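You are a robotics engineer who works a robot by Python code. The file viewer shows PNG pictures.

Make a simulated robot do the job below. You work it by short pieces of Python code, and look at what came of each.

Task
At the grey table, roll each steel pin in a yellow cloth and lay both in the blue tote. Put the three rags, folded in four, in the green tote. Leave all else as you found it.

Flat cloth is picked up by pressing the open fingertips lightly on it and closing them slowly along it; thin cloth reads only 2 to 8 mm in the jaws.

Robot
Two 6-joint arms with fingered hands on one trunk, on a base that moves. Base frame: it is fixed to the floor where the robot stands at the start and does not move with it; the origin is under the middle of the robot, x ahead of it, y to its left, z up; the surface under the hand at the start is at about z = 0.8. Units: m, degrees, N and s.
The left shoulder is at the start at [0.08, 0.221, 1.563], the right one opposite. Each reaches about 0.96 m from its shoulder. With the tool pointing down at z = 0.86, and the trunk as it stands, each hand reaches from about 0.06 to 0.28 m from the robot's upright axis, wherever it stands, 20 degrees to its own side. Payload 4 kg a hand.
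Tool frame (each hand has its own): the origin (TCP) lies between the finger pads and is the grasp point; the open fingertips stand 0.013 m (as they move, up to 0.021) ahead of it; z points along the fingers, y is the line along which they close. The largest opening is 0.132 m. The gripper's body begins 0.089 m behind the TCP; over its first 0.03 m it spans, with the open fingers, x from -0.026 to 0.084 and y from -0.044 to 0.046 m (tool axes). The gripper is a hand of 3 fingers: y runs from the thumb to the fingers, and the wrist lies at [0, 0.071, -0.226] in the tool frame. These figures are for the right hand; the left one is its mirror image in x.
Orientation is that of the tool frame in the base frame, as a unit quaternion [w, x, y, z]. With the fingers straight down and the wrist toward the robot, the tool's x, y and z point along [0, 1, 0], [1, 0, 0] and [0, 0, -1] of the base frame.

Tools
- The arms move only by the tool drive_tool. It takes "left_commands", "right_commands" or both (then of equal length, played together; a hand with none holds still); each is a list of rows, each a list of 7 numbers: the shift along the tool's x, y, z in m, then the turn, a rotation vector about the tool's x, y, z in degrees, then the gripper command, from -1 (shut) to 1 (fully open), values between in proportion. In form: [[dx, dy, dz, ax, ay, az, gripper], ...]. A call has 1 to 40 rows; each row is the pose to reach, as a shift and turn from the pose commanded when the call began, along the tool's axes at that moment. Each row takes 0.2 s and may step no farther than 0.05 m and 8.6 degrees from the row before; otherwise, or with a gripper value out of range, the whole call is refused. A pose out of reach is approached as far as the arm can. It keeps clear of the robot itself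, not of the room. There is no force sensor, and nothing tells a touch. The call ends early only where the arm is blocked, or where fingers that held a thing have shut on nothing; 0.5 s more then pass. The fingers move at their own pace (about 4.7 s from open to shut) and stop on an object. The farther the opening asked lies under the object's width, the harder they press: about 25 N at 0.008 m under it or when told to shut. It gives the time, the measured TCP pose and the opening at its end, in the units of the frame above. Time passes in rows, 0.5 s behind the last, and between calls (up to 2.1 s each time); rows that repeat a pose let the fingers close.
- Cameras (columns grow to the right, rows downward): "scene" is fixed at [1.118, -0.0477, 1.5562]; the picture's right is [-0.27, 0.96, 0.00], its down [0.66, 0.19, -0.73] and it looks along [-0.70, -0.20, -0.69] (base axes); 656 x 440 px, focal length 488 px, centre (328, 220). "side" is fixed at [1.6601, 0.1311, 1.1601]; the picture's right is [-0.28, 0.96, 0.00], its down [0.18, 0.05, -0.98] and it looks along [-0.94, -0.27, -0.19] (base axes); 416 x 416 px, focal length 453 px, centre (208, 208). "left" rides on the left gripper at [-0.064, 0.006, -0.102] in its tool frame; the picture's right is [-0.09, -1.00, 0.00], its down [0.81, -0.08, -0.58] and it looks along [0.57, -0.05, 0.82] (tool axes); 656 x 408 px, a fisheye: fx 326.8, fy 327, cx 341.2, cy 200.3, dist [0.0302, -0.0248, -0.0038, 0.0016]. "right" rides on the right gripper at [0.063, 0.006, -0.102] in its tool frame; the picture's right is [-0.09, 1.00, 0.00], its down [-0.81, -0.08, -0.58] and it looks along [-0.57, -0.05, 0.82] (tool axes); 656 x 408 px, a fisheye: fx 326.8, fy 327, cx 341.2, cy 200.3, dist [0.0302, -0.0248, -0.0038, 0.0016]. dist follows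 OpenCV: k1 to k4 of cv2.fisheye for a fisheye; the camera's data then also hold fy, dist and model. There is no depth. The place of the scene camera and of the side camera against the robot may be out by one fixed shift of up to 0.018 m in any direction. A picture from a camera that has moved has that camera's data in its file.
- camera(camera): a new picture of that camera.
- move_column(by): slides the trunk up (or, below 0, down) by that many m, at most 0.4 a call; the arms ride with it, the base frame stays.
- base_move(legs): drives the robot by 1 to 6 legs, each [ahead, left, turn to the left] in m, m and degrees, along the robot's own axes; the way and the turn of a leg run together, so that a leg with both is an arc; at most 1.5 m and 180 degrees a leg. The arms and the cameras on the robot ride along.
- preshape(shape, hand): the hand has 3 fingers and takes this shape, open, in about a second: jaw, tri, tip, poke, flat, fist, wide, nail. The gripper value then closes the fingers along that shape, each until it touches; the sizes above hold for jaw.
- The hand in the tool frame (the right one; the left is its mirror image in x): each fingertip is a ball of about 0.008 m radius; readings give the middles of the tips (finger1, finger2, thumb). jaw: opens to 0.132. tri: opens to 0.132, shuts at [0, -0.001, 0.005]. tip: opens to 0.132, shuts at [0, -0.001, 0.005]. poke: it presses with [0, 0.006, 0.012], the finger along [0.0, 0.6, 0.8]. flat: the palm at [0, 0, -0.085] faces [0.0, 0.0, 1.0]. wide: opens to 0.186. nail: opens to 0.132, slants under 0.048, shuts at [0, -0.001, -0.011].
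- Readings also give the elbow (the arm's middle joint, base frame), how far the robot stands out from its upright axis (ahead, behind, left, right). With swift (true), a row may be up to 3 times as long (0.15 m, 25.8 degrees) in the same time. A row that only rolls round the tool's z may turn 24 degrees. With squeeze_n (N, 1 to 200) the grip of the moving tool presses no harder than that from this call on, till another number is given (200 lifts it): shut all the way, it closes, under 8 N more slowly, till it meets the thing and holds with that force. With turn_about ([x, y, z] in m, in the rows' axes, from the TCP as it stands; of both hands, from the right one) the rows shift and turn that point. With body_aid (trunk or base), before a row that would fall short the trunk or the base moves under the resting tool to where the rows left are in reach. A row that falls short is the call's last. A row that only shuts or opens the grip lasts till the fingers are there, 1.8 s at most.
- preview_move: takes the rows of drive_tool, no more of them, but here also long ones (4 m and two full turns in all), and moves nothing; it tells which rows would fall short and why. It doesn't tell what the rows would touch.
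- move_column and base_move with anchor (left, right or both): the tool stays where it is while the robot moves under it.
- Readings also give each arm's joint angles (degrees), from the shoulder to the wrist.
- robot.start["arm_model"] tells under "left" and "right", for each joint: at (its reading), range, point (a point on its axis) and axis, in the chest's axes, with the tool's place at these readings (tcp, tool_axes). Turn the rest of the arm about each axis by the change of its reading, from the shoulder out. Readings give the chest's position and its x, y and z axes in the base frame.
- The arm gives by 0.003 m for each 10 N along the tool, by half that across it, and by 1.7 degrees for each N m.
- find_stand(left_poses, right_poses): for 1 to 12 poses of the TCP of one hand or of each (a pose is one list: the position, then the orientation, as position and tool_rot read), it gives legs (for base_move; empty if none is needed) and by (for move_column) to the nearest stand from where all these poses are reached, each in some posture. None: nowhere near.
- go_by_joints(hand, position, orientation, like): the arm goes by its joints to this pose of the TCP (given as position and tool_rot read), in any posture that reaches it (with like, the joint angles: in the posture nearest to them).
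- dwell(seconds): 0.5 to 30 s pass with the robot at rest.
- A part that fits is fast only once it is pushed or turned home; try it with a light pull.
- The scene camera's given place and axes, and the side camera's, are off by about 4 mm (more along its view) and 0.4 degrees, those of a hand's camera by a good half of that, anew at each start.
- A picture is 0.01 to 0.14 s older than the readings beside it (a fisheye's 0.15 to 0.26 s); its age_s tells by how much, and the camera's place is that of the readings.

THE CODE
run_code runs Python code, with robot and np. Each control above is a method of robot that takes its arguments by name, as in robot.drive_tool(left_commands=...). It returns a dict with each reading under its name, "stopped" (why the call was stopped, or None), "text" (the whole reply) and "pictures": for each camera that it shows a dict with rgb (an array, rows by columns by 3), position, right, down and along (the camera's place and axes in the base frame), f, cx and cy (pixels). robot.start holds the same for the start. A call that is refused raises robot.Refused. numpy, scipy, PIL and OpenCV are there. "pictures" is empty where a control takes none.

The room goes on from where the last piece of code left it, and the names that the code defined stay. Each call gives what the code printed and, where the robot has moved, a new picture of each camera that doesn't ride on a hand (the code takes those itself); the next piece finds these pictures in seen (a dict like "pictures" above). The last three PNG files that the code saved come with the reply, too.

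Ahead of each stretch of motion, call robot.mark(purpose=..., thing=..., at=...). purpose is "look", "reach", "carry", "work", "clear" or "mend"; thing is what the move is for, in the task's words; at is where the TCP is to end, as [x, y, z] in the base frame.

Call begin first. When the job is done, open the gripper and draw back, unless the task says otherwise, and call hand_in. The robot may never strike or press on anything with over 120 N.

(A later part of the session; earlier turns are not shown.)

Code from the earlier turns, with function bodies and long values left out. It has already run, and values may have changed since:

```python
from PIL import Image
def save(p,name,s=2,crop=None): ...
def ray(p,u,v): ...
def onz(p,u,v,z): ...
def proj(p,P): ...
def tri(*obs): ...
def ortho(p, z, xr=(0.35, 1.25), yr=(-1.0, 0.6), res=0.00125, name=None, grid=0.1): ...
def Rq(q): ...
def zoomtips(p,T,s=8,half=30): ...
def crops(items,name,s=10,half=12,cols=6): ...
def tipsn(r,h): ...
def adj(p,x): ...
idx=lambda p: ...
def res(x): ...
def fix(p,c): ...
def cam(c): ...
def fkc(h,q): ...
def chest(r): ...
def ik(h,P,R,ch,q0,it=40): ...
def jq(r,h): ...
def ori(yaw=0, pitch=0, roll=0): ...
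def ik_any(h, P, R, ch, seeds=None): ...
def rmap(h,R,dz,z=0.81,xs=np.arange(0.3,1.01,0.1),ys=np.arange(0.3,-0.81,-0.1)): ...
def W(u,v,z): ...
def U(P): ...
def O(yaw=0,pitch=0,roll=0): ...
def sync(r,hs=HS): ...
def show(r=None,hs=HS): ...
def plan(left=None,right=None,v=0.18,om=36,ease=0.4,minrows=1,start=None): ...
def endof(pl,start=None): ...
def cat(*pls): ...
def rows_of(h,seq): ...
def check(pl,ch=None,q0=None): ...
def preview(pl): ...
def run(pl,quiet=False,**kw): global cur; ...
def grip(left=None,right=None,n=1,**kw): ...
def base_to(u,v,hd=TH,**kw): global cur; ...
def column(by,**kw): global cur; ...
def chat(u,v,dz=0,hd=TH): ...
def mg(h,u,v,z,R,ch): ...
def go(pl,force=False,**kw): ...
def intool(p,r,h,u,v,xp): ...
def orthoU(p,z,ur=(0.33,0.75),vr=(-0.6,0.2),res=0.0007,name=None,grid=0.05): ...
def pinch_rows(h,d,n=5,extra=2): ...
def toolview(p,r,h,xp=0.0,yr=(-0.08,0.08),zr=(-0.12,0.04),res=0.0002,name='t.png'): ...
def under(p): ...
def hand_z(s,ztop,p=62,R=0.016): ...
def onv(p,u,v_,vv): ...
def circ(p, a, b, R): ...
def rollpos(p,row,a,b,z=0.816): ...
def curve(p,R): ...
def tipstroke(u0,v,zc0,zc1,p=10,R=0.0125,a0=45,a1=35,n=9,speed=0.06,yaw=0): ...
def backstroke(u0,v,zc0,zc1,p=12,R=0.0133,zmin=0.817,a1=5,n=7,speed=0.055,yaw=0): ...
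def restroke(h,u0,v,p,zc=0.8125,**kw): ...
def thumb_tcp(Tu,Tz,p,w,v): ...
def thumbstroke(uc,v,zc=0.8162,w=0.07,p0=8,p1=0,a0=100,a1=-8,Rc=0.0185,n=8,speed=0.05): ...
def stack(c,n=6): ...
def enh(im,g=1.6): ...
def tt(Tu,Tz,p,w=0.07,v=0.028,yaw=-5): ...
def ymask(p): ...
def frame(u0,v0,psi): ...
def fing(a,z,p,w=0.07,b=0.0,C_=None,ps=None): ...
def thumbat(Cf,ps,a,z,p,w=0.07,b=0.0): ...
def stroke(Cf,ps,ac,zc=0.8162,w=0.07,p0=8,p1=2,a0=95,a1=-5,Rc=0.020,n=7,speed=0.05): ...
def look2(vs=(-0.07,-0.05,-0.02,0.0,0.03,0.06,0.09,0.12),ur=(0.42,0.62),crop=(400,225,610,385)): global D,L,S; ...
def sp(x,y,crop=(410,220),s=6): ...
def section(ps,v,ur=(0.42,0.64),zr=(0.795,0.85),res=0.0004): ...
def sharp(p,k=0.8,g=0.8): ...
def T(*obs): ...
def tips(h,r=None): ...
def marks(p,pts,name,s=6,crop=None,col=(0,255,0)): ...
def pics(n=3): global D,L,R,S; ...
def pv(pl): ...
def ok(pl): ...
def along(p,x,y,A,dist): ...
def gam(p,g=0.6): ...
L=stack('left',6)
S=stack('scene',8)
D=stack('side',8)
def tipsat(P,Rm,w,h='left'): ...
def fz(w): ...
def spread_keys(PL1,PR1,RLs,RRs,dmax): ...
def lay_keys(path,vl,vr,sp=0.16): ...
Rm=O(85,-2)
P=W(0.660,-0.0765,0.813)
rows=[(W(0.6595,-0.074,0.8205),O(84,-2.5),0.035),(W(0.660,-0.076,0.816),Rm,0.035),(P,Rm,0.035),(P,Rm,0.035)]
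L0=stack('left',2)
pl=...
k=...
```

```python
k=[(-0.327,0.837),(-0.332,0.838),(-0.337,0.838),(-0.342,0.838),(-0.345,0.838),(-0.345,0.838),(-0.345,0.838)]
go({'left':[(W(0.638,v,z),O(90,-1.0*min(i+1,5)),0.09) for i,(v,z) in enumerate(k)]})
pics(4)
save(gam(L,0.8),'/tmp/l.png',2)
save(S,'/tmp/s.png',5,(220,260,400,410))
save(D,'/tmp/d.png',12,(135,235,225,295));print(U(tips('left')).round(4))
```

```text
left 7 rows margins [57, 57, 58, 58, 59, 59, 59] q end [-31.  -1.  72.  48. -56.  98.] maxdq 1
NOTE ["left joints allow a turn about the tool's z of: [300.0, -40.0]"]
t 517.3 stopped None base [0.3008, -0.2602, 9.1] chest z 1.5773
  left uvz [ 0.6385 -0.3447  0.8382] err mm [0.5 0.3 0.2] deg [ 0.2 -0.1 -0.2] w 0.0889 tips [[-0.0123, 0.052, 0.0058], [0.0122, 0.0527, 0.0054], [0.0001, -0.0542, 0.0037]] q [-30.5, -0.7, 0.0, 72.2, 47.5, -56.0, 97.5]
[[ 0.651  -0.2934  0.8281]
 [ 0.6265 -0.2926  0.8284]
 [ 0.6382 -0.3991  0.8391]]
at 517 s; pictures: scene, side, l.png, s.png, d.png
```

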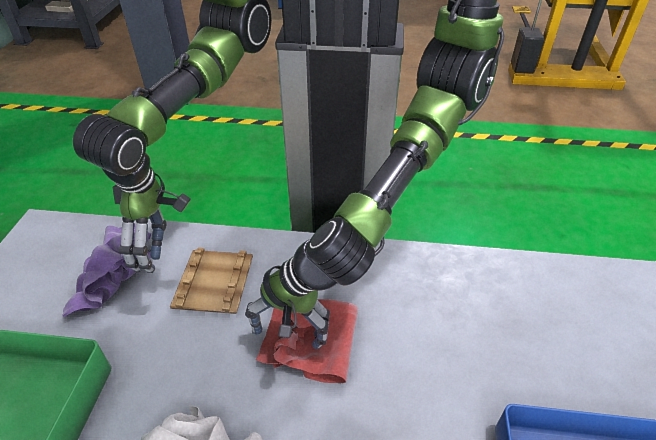

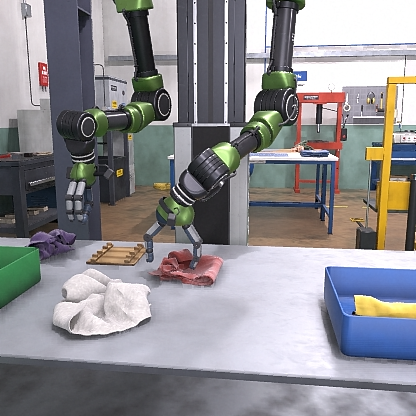

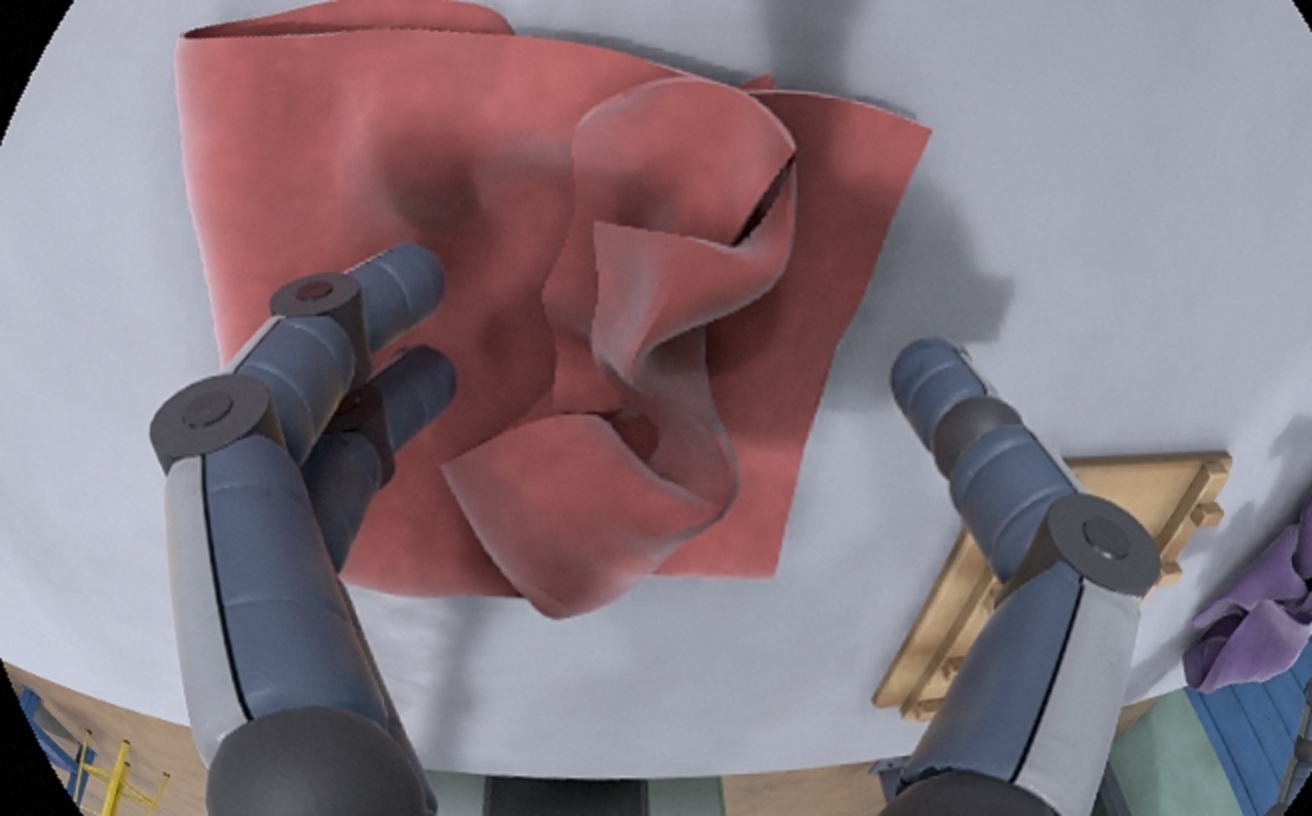

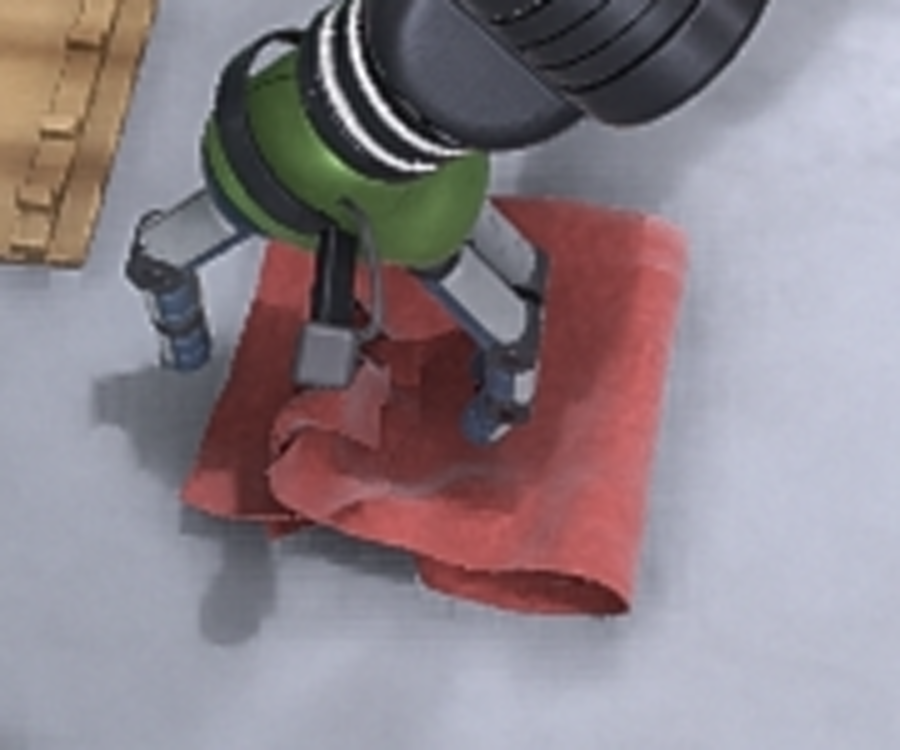

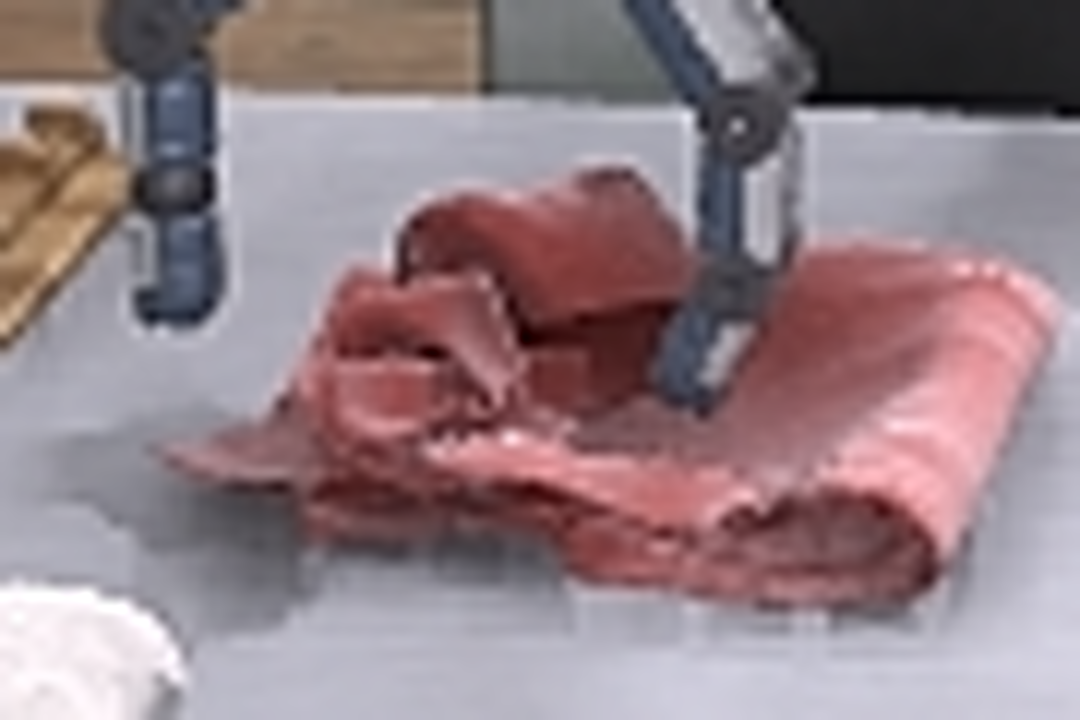

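```python
print('tube tip');T((L,221.5,233.5),(D,193,259.5))
print('lower edge');T((L,298,207.5),(D,178.3,262.9))
print('inner corner');T((L,297.5,111.5),(S,296,349),(D,176.5,269))
print('outer edge kink');T((L,277,206),(D,184,264))
print('crest');T((L,279,309),(D,186,249))
print('lower corner');T((L,466,65),(S,256,359.5),(D,147.5,272.3))
orthoU(L,0.815,(0.52,0.71),(-0.42,-0.21),0.00025,'/tmp/o.png',0.02)
```

```text
tube tip
[ 0.6065 -0.2971  0.8307] [0.0006 0.0006]
lower edge
[ 0.6166 -0.3315  0.8236] [0.001 0.001]
inner corner
[ 0.6585 -0.3283  0.8218] [0.0014 0.0018 0.0005]
outer edge kink
[ 0.6134 -0.32    0.8196] [0.001 0.001]
crest
[ 0.5722 -0.3215  0.8462] [0.0005 0.0005]
lower corner
[ 0.6839 -0.3923  0.8194] [0.0005 0.0007 0.0002]
at 517 s; pictures: o.png
```

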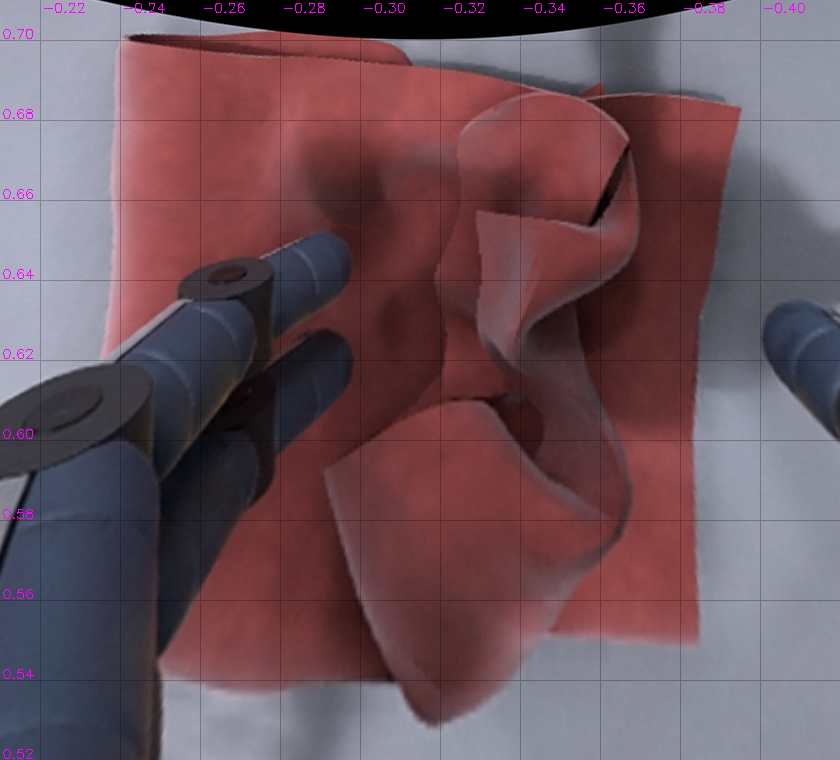

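```python
def by_fingers(u,v,z,yaw,pitch,w):
    Rm=O(yaw,pitch);return (W(u,v,z)-Rm@np.array([0,w/2+0.008,0.0056]),Rm,w)
robot.mark(purpose='mend',thing='red rag (rolled-back end)',at=list(by_fingers(0.585,-0.40,0.826,80,-18,0.09)[0]))
ks=[by_fingers(0.625,-0.283,0.825,88,-12,0.09)+(0.05,),by_fingers(0.611,-0.286,0.8195,86,-18,0.09)+(0.04,),by_fingers(0.608,-0.325,0.819,84,-18,0.09)+(0.06,),by_fingers(0.602,-0.35,0.827,82,-18,0.09)+(0.07,)]
go(plan(left=ks))
pics(3)
save(gam(L,0.8),'/tmp/l.png',2)
save(S,'/tmp/s.png',5,(220,260,400,410))
save(D,'/tmp/d.png',9,(120,220,235,300));print(U(tips('left')).round(4))
```

```text
left 12 rows margins [58, 57, 55, 54, 52, 52, 53, 54, 55, 56, 56, 57] q end [-34.  -2.  71.  65. -58.  84.] maxdq 5
NOTE ["left joints allow a turn about the tool's z of: [290.0, -50.0]"]
t 520.1 stopped None base [0.3008, -0.2602, 9.1] chest z 1.5773
  left uvz [ 0.5954 -0.3978  0.8487] err mm [ 0.1  0.4 -0. ] deg [-0.2  0.1  0.2] w 0.0889 tips [[-0.0123, 0.052, 0.0058], [0.0122, 0.0527, 0.0054], [0.0001, -0.0542, 0.0037]] q [-33.6, -2.2, 0.0, 70.9, 65.0, -58.1, 83.2]
[[ 0.614  -0.3523  0.8269]
 [ 0.5898 -0.3482  0.8271]
 [ 0.5882 -0.4499  0.8621]]
at 520 s; pictures: scene, side, l.png, s.png, d.png
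```

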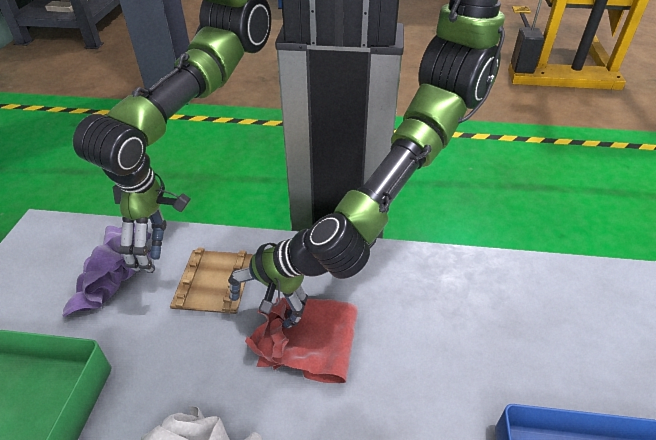

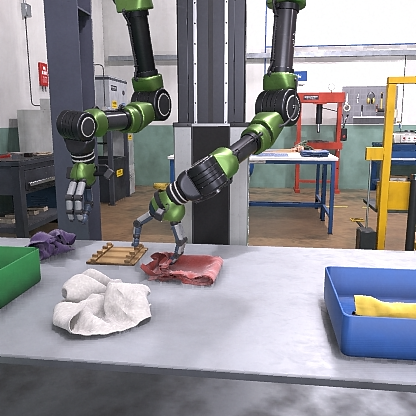

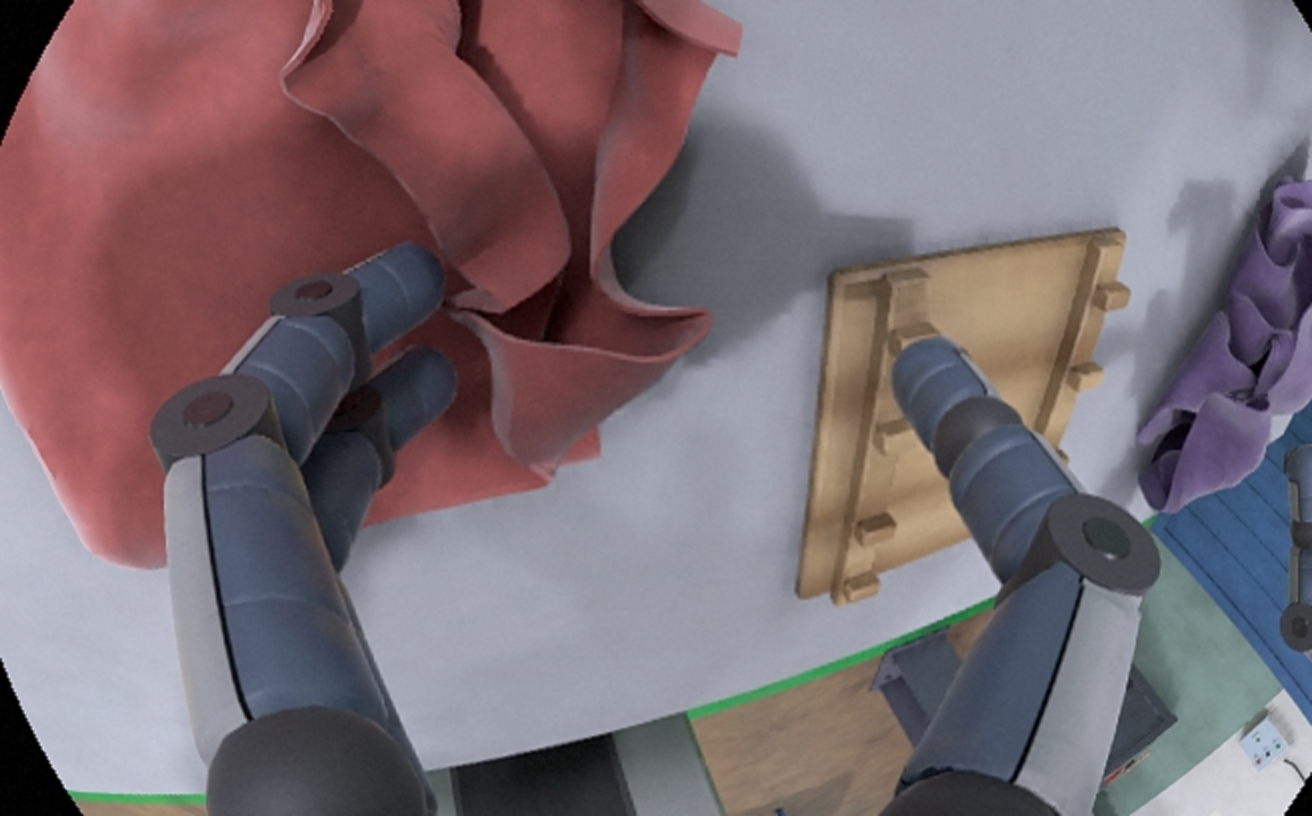

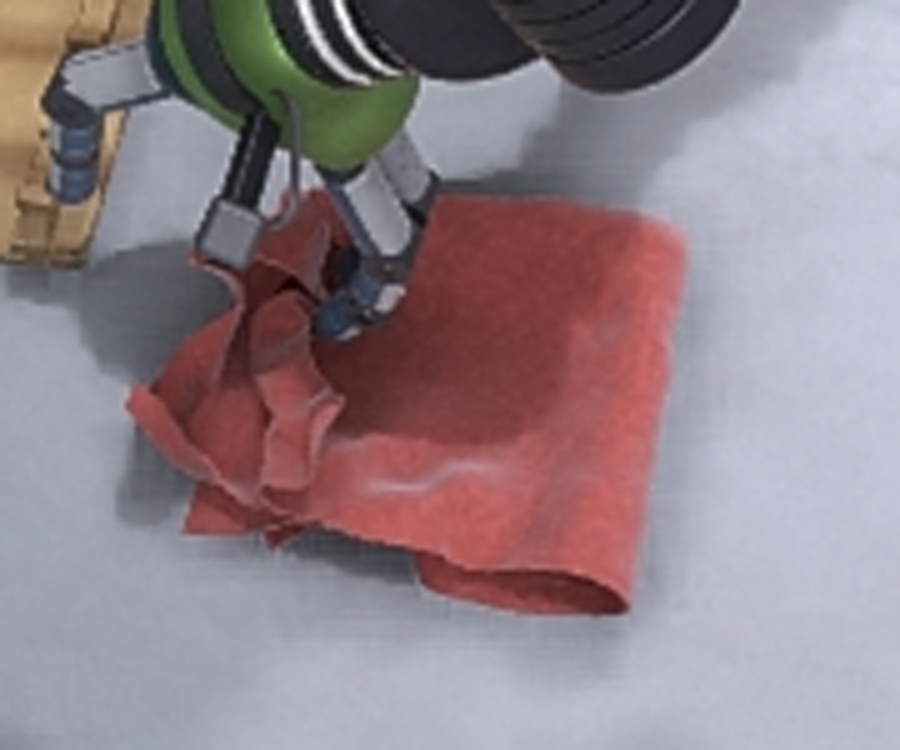

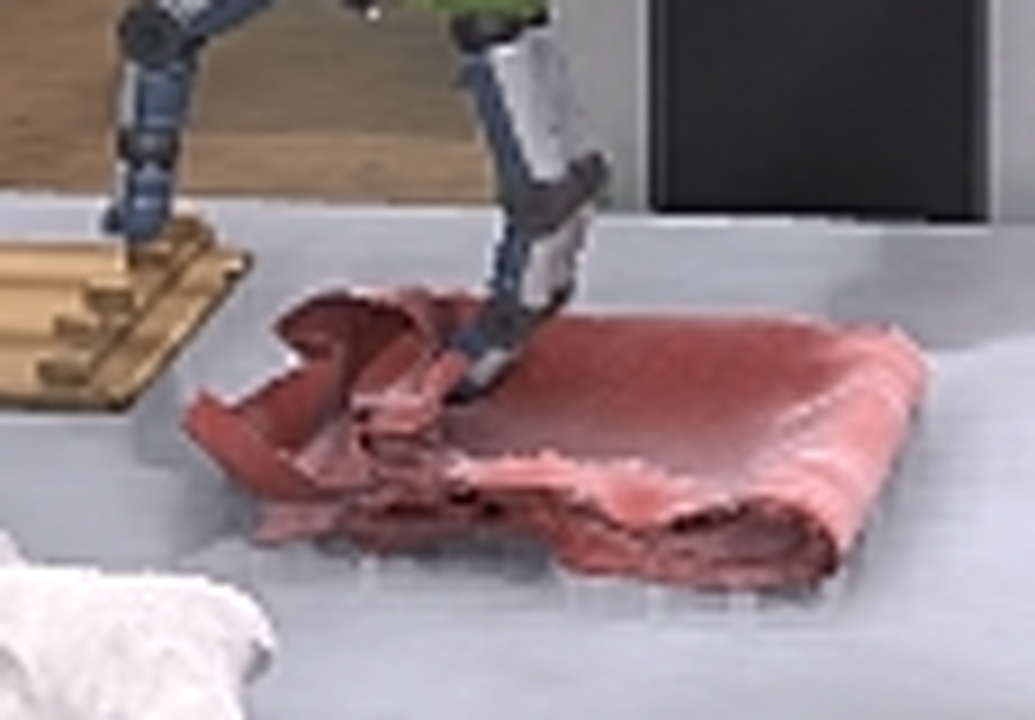

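```python
print('outer edge');T((L,142.5,42.5),(S,288.4,340.4),(D,171.5,259.8))
ks=[by_fingers(0.594,-0.372,0.828,82,-18,0.09)+(0.07,),by_fingers(0.588,-0.395,0.823,82,-18,0.09)+(0.07,),by_fingers(0.60,-0.395,0.85,84,-18,0.09)+(0.08,),by_fingers(0.635,-0.335,0.858,88,-18,0.09)+(0.12,),by_fingers(0.648,-0.308,0.835,90,-18,0.09)+(0.09,)]
go(plan(left=ks))
pics(3)
save(gam(L,0.8),'/tmp/l.png',2)
save(S,'/tmp/s.png',5,(220,260,400,410))
save(D,'/tmp/d.png',9,(120,220,235,300));print(U(tips('left')).round(4))
```

```text
outer edge
[ 0.6549 -0.3413  0.8421] [0.0019 0.0018 0.0006]
left 13 rows margins [57, 58, 60, 63, 63, 62, 62, 60, 57, 55, 54, 55, 55] q end [-25.  -1.  71.  64. -60.  85.] maxdq 4
NOTE ["left joints allow a turn about the tool's z of: [290.0, -50.0]"]
t 523.3 stopped None base [0.3008, -0.2602, 9.1] chest z 1.5773
  left uvz [ 0.6479 -0.3561  0.857 ] err mm [-0.1  0.6  0.3] deg [ 0.1  0.3 -0.1] w 0.0889 tips [[-0.0123, 0.052, 0.0058], [0.0122, 0.0527, 0.0054], [0.0001, -0.0542, 0.0037]] q [-24.4, -1.2, 0.0, 71.5, 63.6, -60.1, 84.6]
[[ 0.6602 -0.3084  0.8355]
 [ 0.6357 -0.3076  0.8358]
 [ 0.6478 -0.4088  0.8701]]
at 523 s; pictures: scene, side, l.png, s.png, d.png
```

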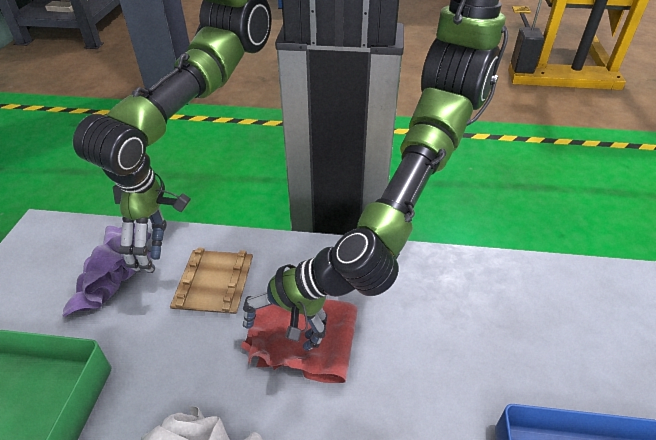

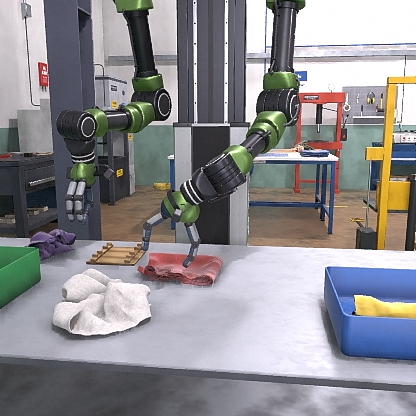

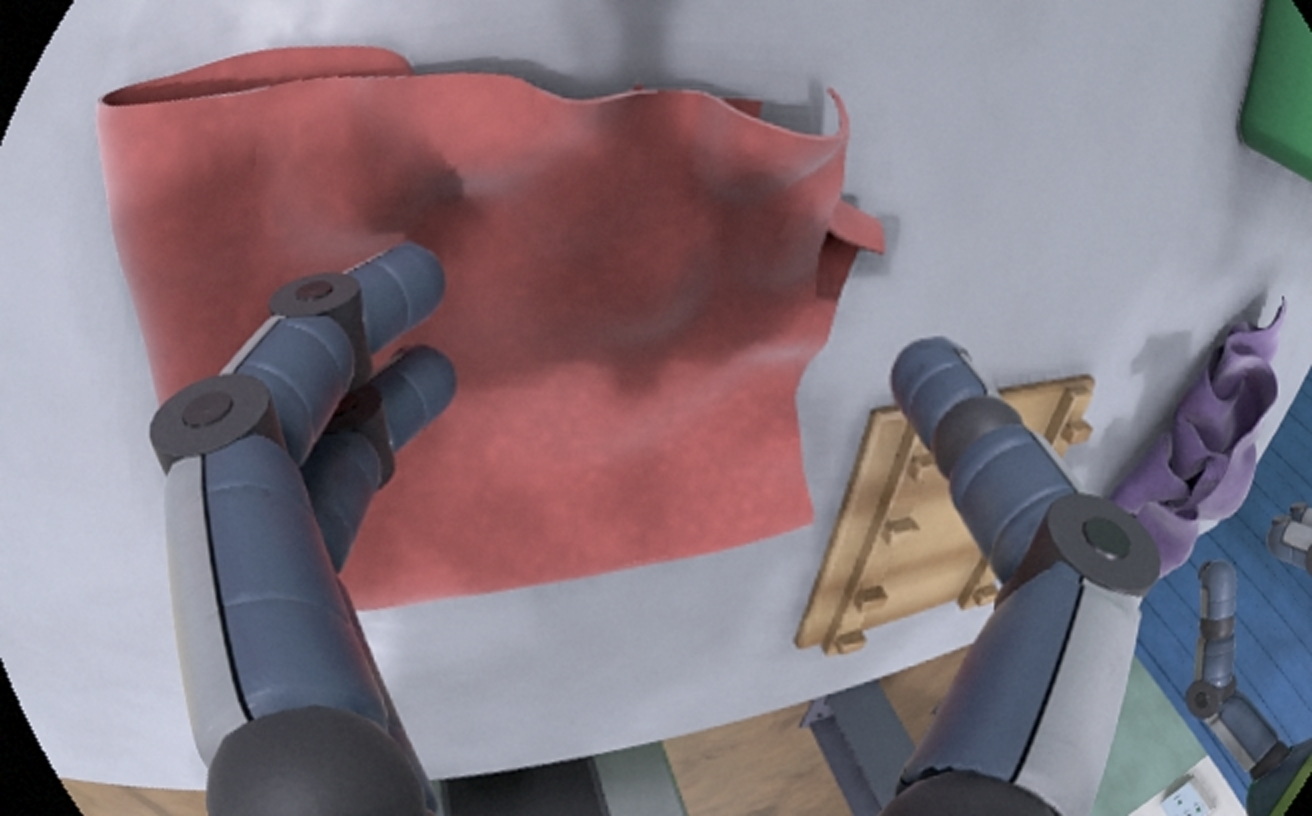

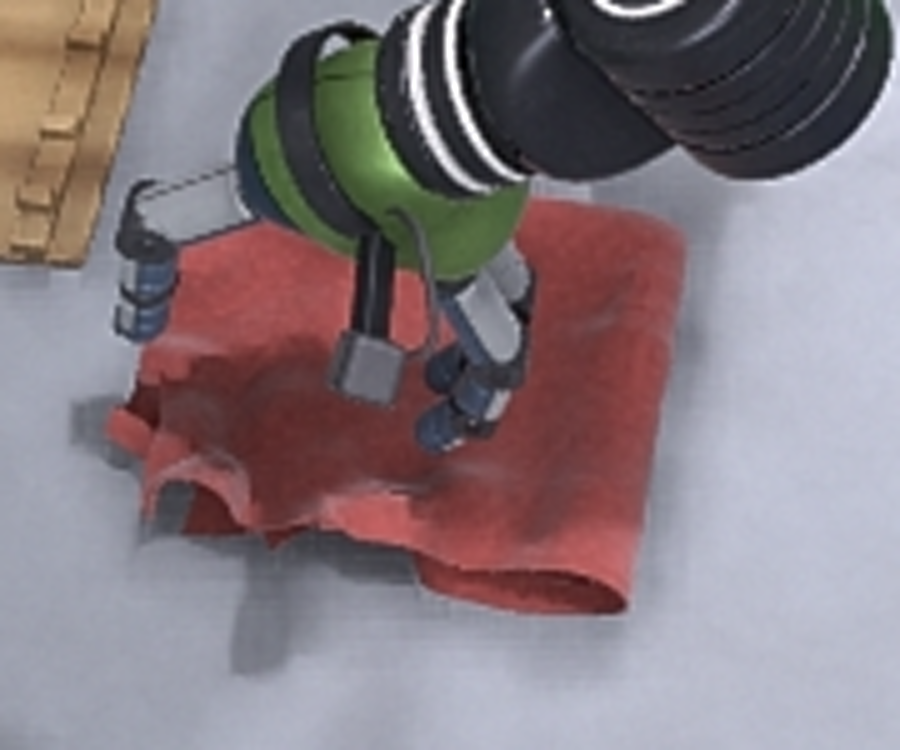

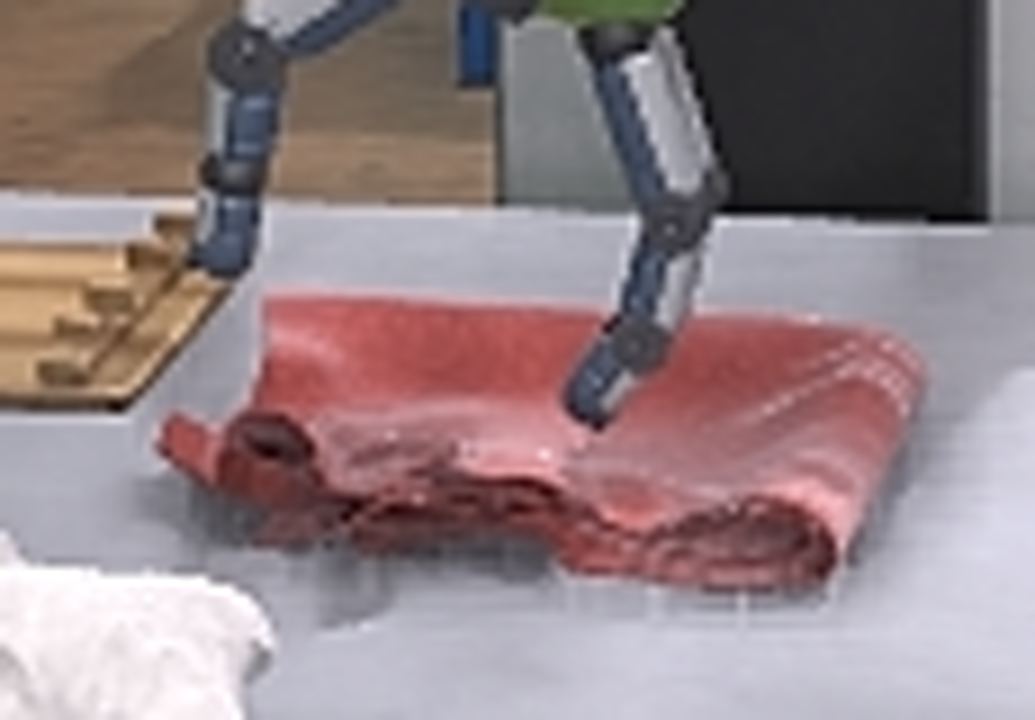

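```python
print('upper near');T((L,406,261),(D,149.5,253.5))
print('top far');T((L,415,44),(S,249,364.5))
print('inner far');T((L,442,120),(S,242,345),(D,137.5,268))
print('lower far');T((L,381,51),(S,256.5,366.5))
print('spine far');T((L,51,50),(S,345.5,381))
print('spine near');T((S,356.5,306),(D,222.5,260))
R=stack('right',4);save(gam(R,0.8),'/tmp/r.png',2)
a=orthoU(S,0.812,(0.51,0.73),(-0.45,-0.19),0.0004,None,0.02);b=orthoU(L,0.812,(0.51,0.73),(-0.45,-0.19),0.0004,None,0.02)
Image.fromarray(np.hstack([a,b])).save('/tmp/o.png')
```

```text
upper near
[ 0.5635 -0.4194  0.8284] [0.0008 0.0008]
top far
[ 0.6946 -0.401   0.8189] [0.0005 0.0005]
inner far
[ 0.6584 -0.4232  0.8201] [0.0013 0.0014 0.0005]
lower far
[ 0.6875 -0.3917  0.8028] [0.0001 0.0001]
spine far
[ 0.7    -0.237   0.8086] [0.0004 0.0004]
spine near
[ 0.5487 -0.23    0.8139] [0.0001 0.0001]
at 523 s; pictures: r.png, o.png
```

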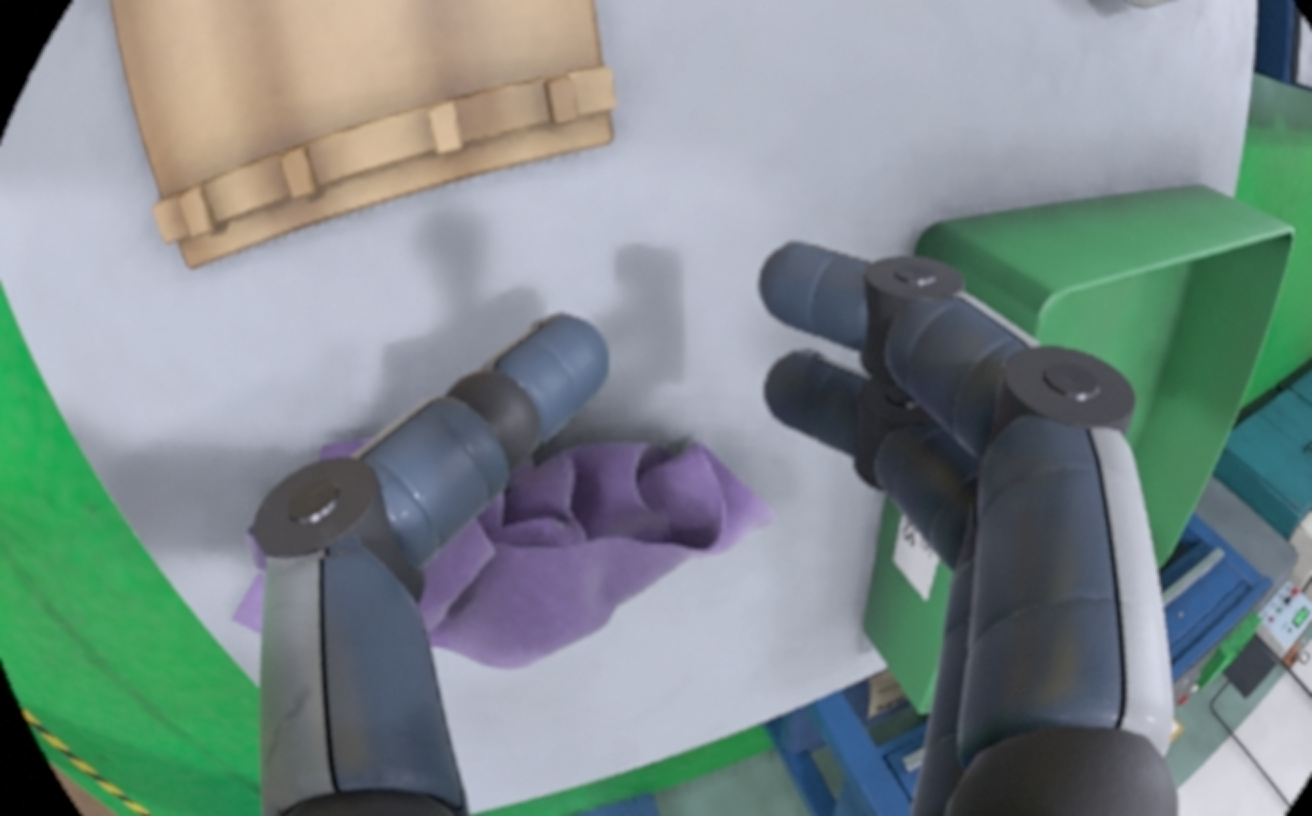

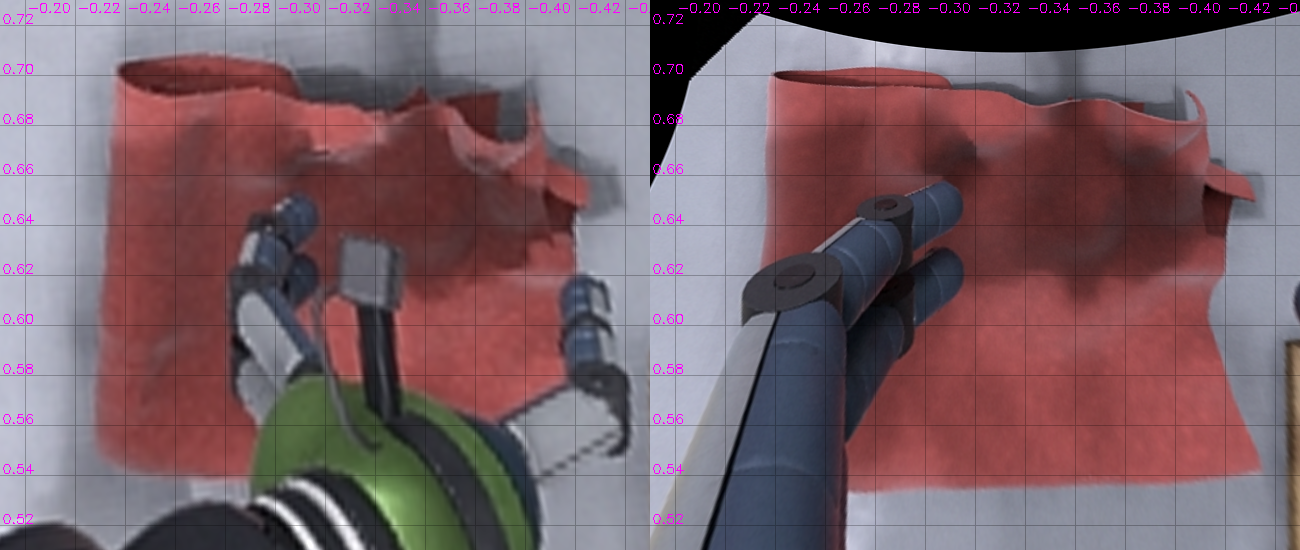

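```python
robot.mark(purpose='reach',thing='red rag (folded)',at=list(W(0.562,-0.335,0.852)))
pl=plan(left=[(W(0.65,-0.33,0.895),O(85,-10),0.05,0.14),(W(0.655,-0.22,0.92),O(70,0),0.03),(W(0.66,-0.07,0.93),O(55,8),0.03),(W(0.66,-0.06,0.93),O(55,8),0.03)],
        right=[(W(0.57,-0.595,0.92),O(0,20),0.04),(W(0.567,-0.51,0.905),O(0,17),0.04),(W(0.563,-0.36,0.875),O(0,11),0.04),(W(0.562,-0.335,0.852),O(0,7),0.04,0.08)])
go(pl)
pics(3)
def tipsat(P,Rm,w):
    g=w/2+0.0085
    return [P+Rm@np.array(t) for t in ((0.012,g,0.0055),(-0.012,g,0.0055),(0,-g-0.001,0.004))]
marks(dict(R,rgb=gam(R,0.8)),tipsat(W(0.562,-0.335,0.815),O(0,5.5),0.04),'/tmp/r.png',2)
a=orthoU(R,0.806,(0.50,0.71),(-0.45,-0.22),0.0003,None,0.02);b=orthoU(R,0.822,(0.50,0.71),(-0.45,-0.22),0.0003,None,0.02)
Image.fromarray(np.hstack([a,b])).save('/tmp/o.png')
```

```text
left 14 rows margins [54, 50, 44, 36, 29, 22, 17, 11, 7, 4, 3, 3, 3, 3] q end [   8.   -5.   95.   24. -112.   51.] maxdq 8
right 14 rows margins [9, 9, 9, 8, 8, 8, 7, 7, 8, 9, 9, 10, 10, 11] q end [ -35.   -6.   83.   19. -104.   36.] maxdq 9
NOTE ["left joints allow a turn about the tool's z of: [0.0, -120.0]", "right joints allow a turn about the tool's z of: [120.0, -210.0]"]
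t 526.8 stopped None base [0.3008, -0.2602, 9.1] chest z 1.5773
  left uvz [ 0.66   -0.0588  0.9298] err mm [-0.   1.2 -0.2] deg [-0. -0.  0.] w 0.0284 tips [[-0.0122, 0.0226, 0.0059], [0.0121, 0.0231, 0.0046], [0.0003, -0.0237, 0.0039]] q [8.5, -5.0, 0.0, 95.2, 24.2, -111.7, 50.7]
  right uvz [ 0.5623 -0.3343  0.8519] err mm [ 0.3  0.7 -0.1] deg [ 0.1 -0.  -0.1] w 0.0403 tips [[0.0121, 0.0278, 0.0055], [-0.0119, 0.0283, 0.0047], [0.0008, -0.0293, 0.0037]] q [-35.3, -6.0, 0.0, 82.7, 19.2, -103.6, 36.0]
at 527 s; pictures: scene, side, r.png, o.png
```

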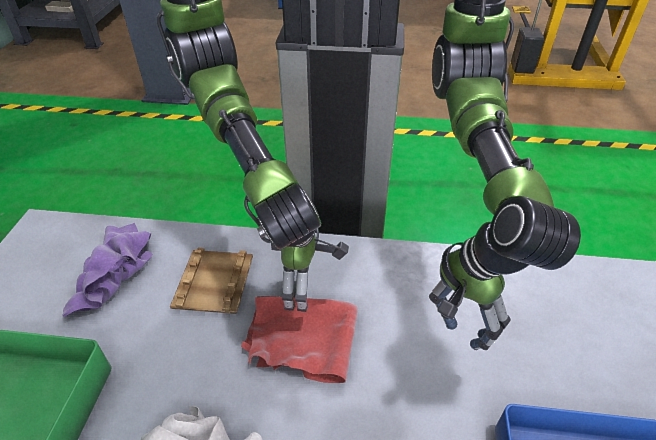

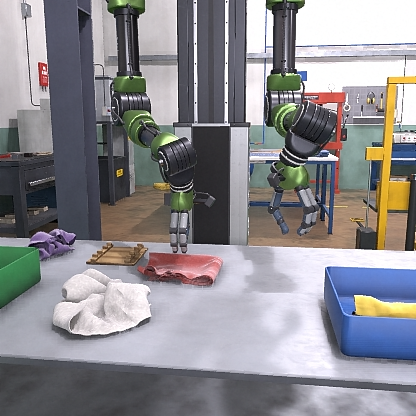

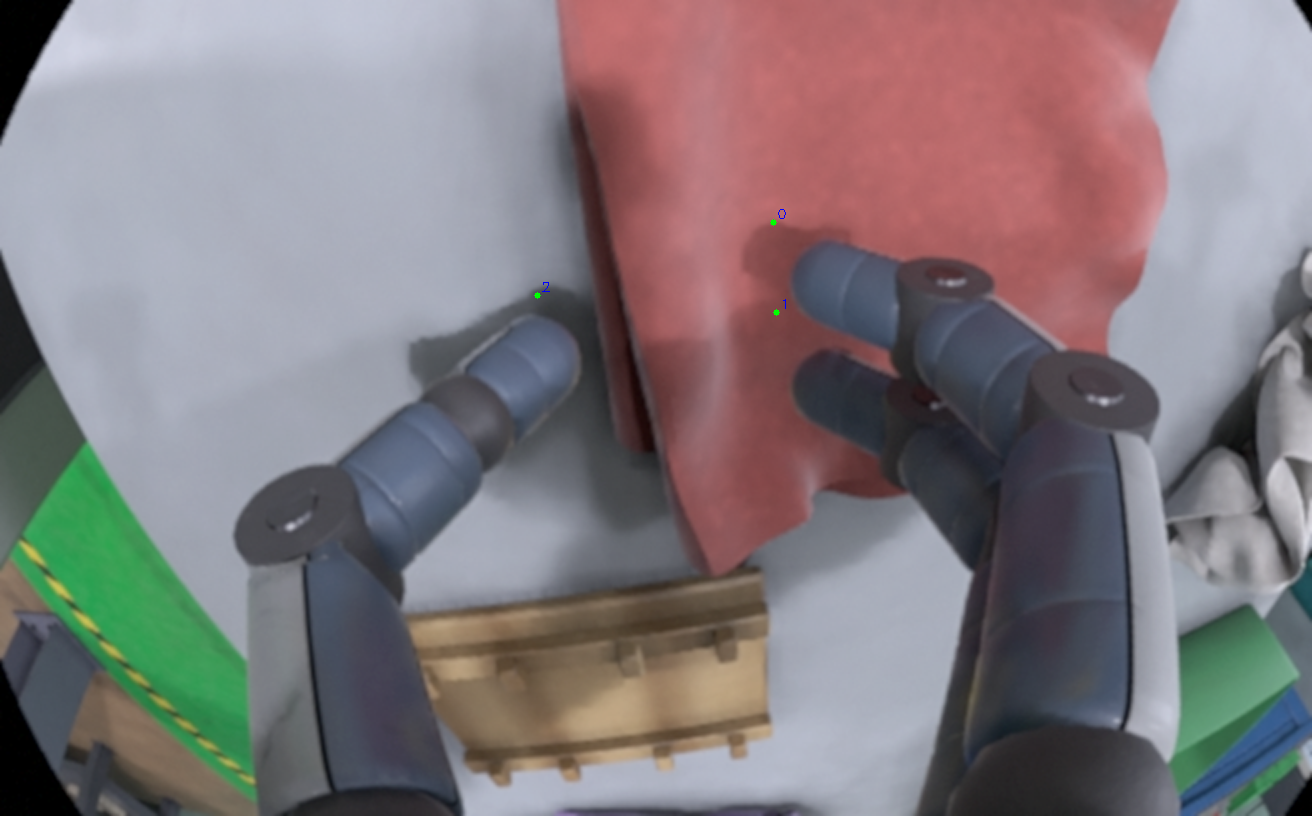

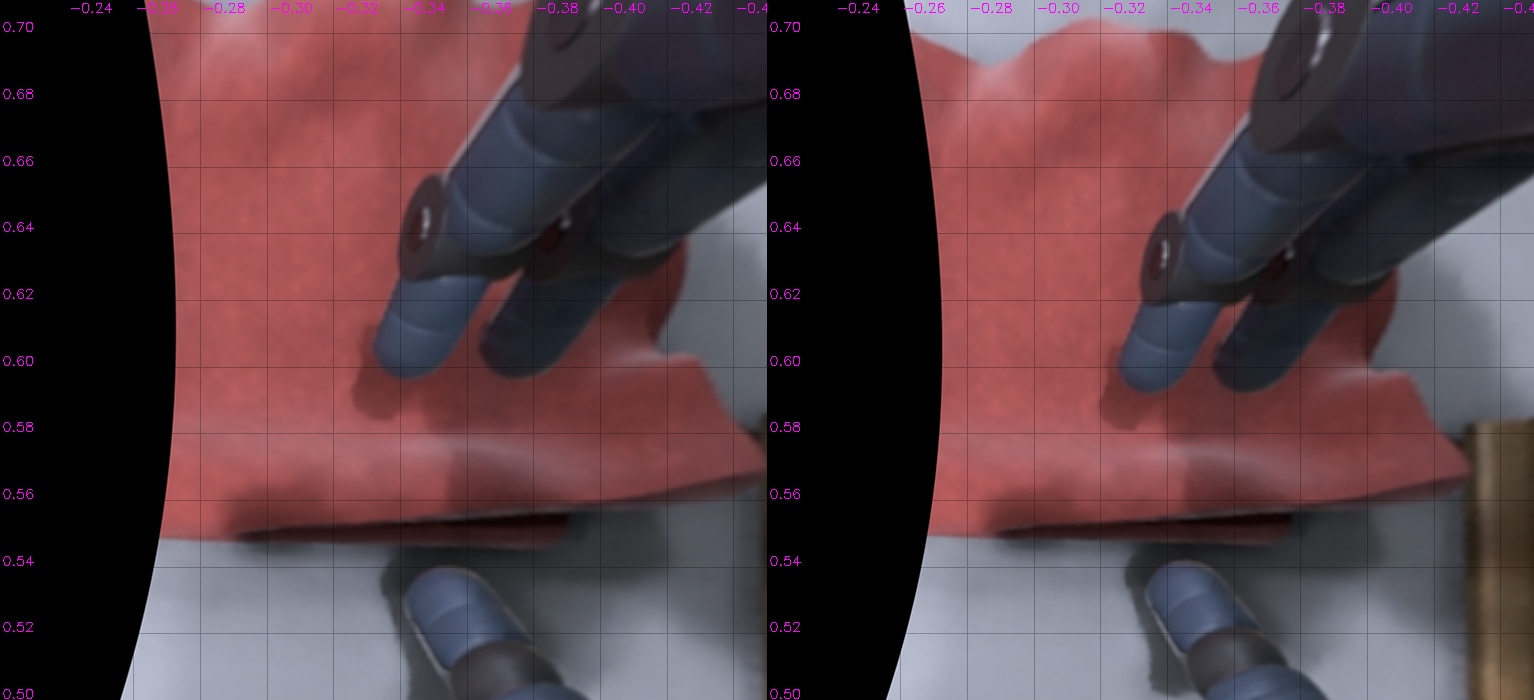

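```python
show()
```

```text
t 526.8 stopped None base [0.3008, -0.2602, 9.1] chest z 1.5773
  left uvz [ 0.66   -0.0588  0.9298] err mm [-0.   1.2 -0.2] deg [-0. -0.  0.] w 0.0284 tips [[-0.0122, 0.0226, 0.0059], [0.0121, 0.0231, 0.0046], [0.0003, -0.0237, 0.0039]] q [8.5, -5.0, 0.0, 95.2, 24.2, -111.7, 50.7]
  right uvz [ 0.5623 -0.3343  0.8519] err mm [ 0.3  0.7 -0.1] deg [ 0.1 -0.  -0.1] w 0.0403 tips [[0.0121, 0.0278, 0.0055], [-0.0119, 0.0283, 0.0047], [0.0008, -0.0293, 0.0037]] q [-35.3, -6.0, 0.0, 82.7, 19.2, -103.6, 36.0]
at 527 s; pictures: none, as the robot has not moved
```

```python
pics(3)
save(S,'s.png',2);save(R,'r.png',2);save(D,'d.png',2.5)
```

```text
at 527 s; pictures: s.png, r.png, d.png
```

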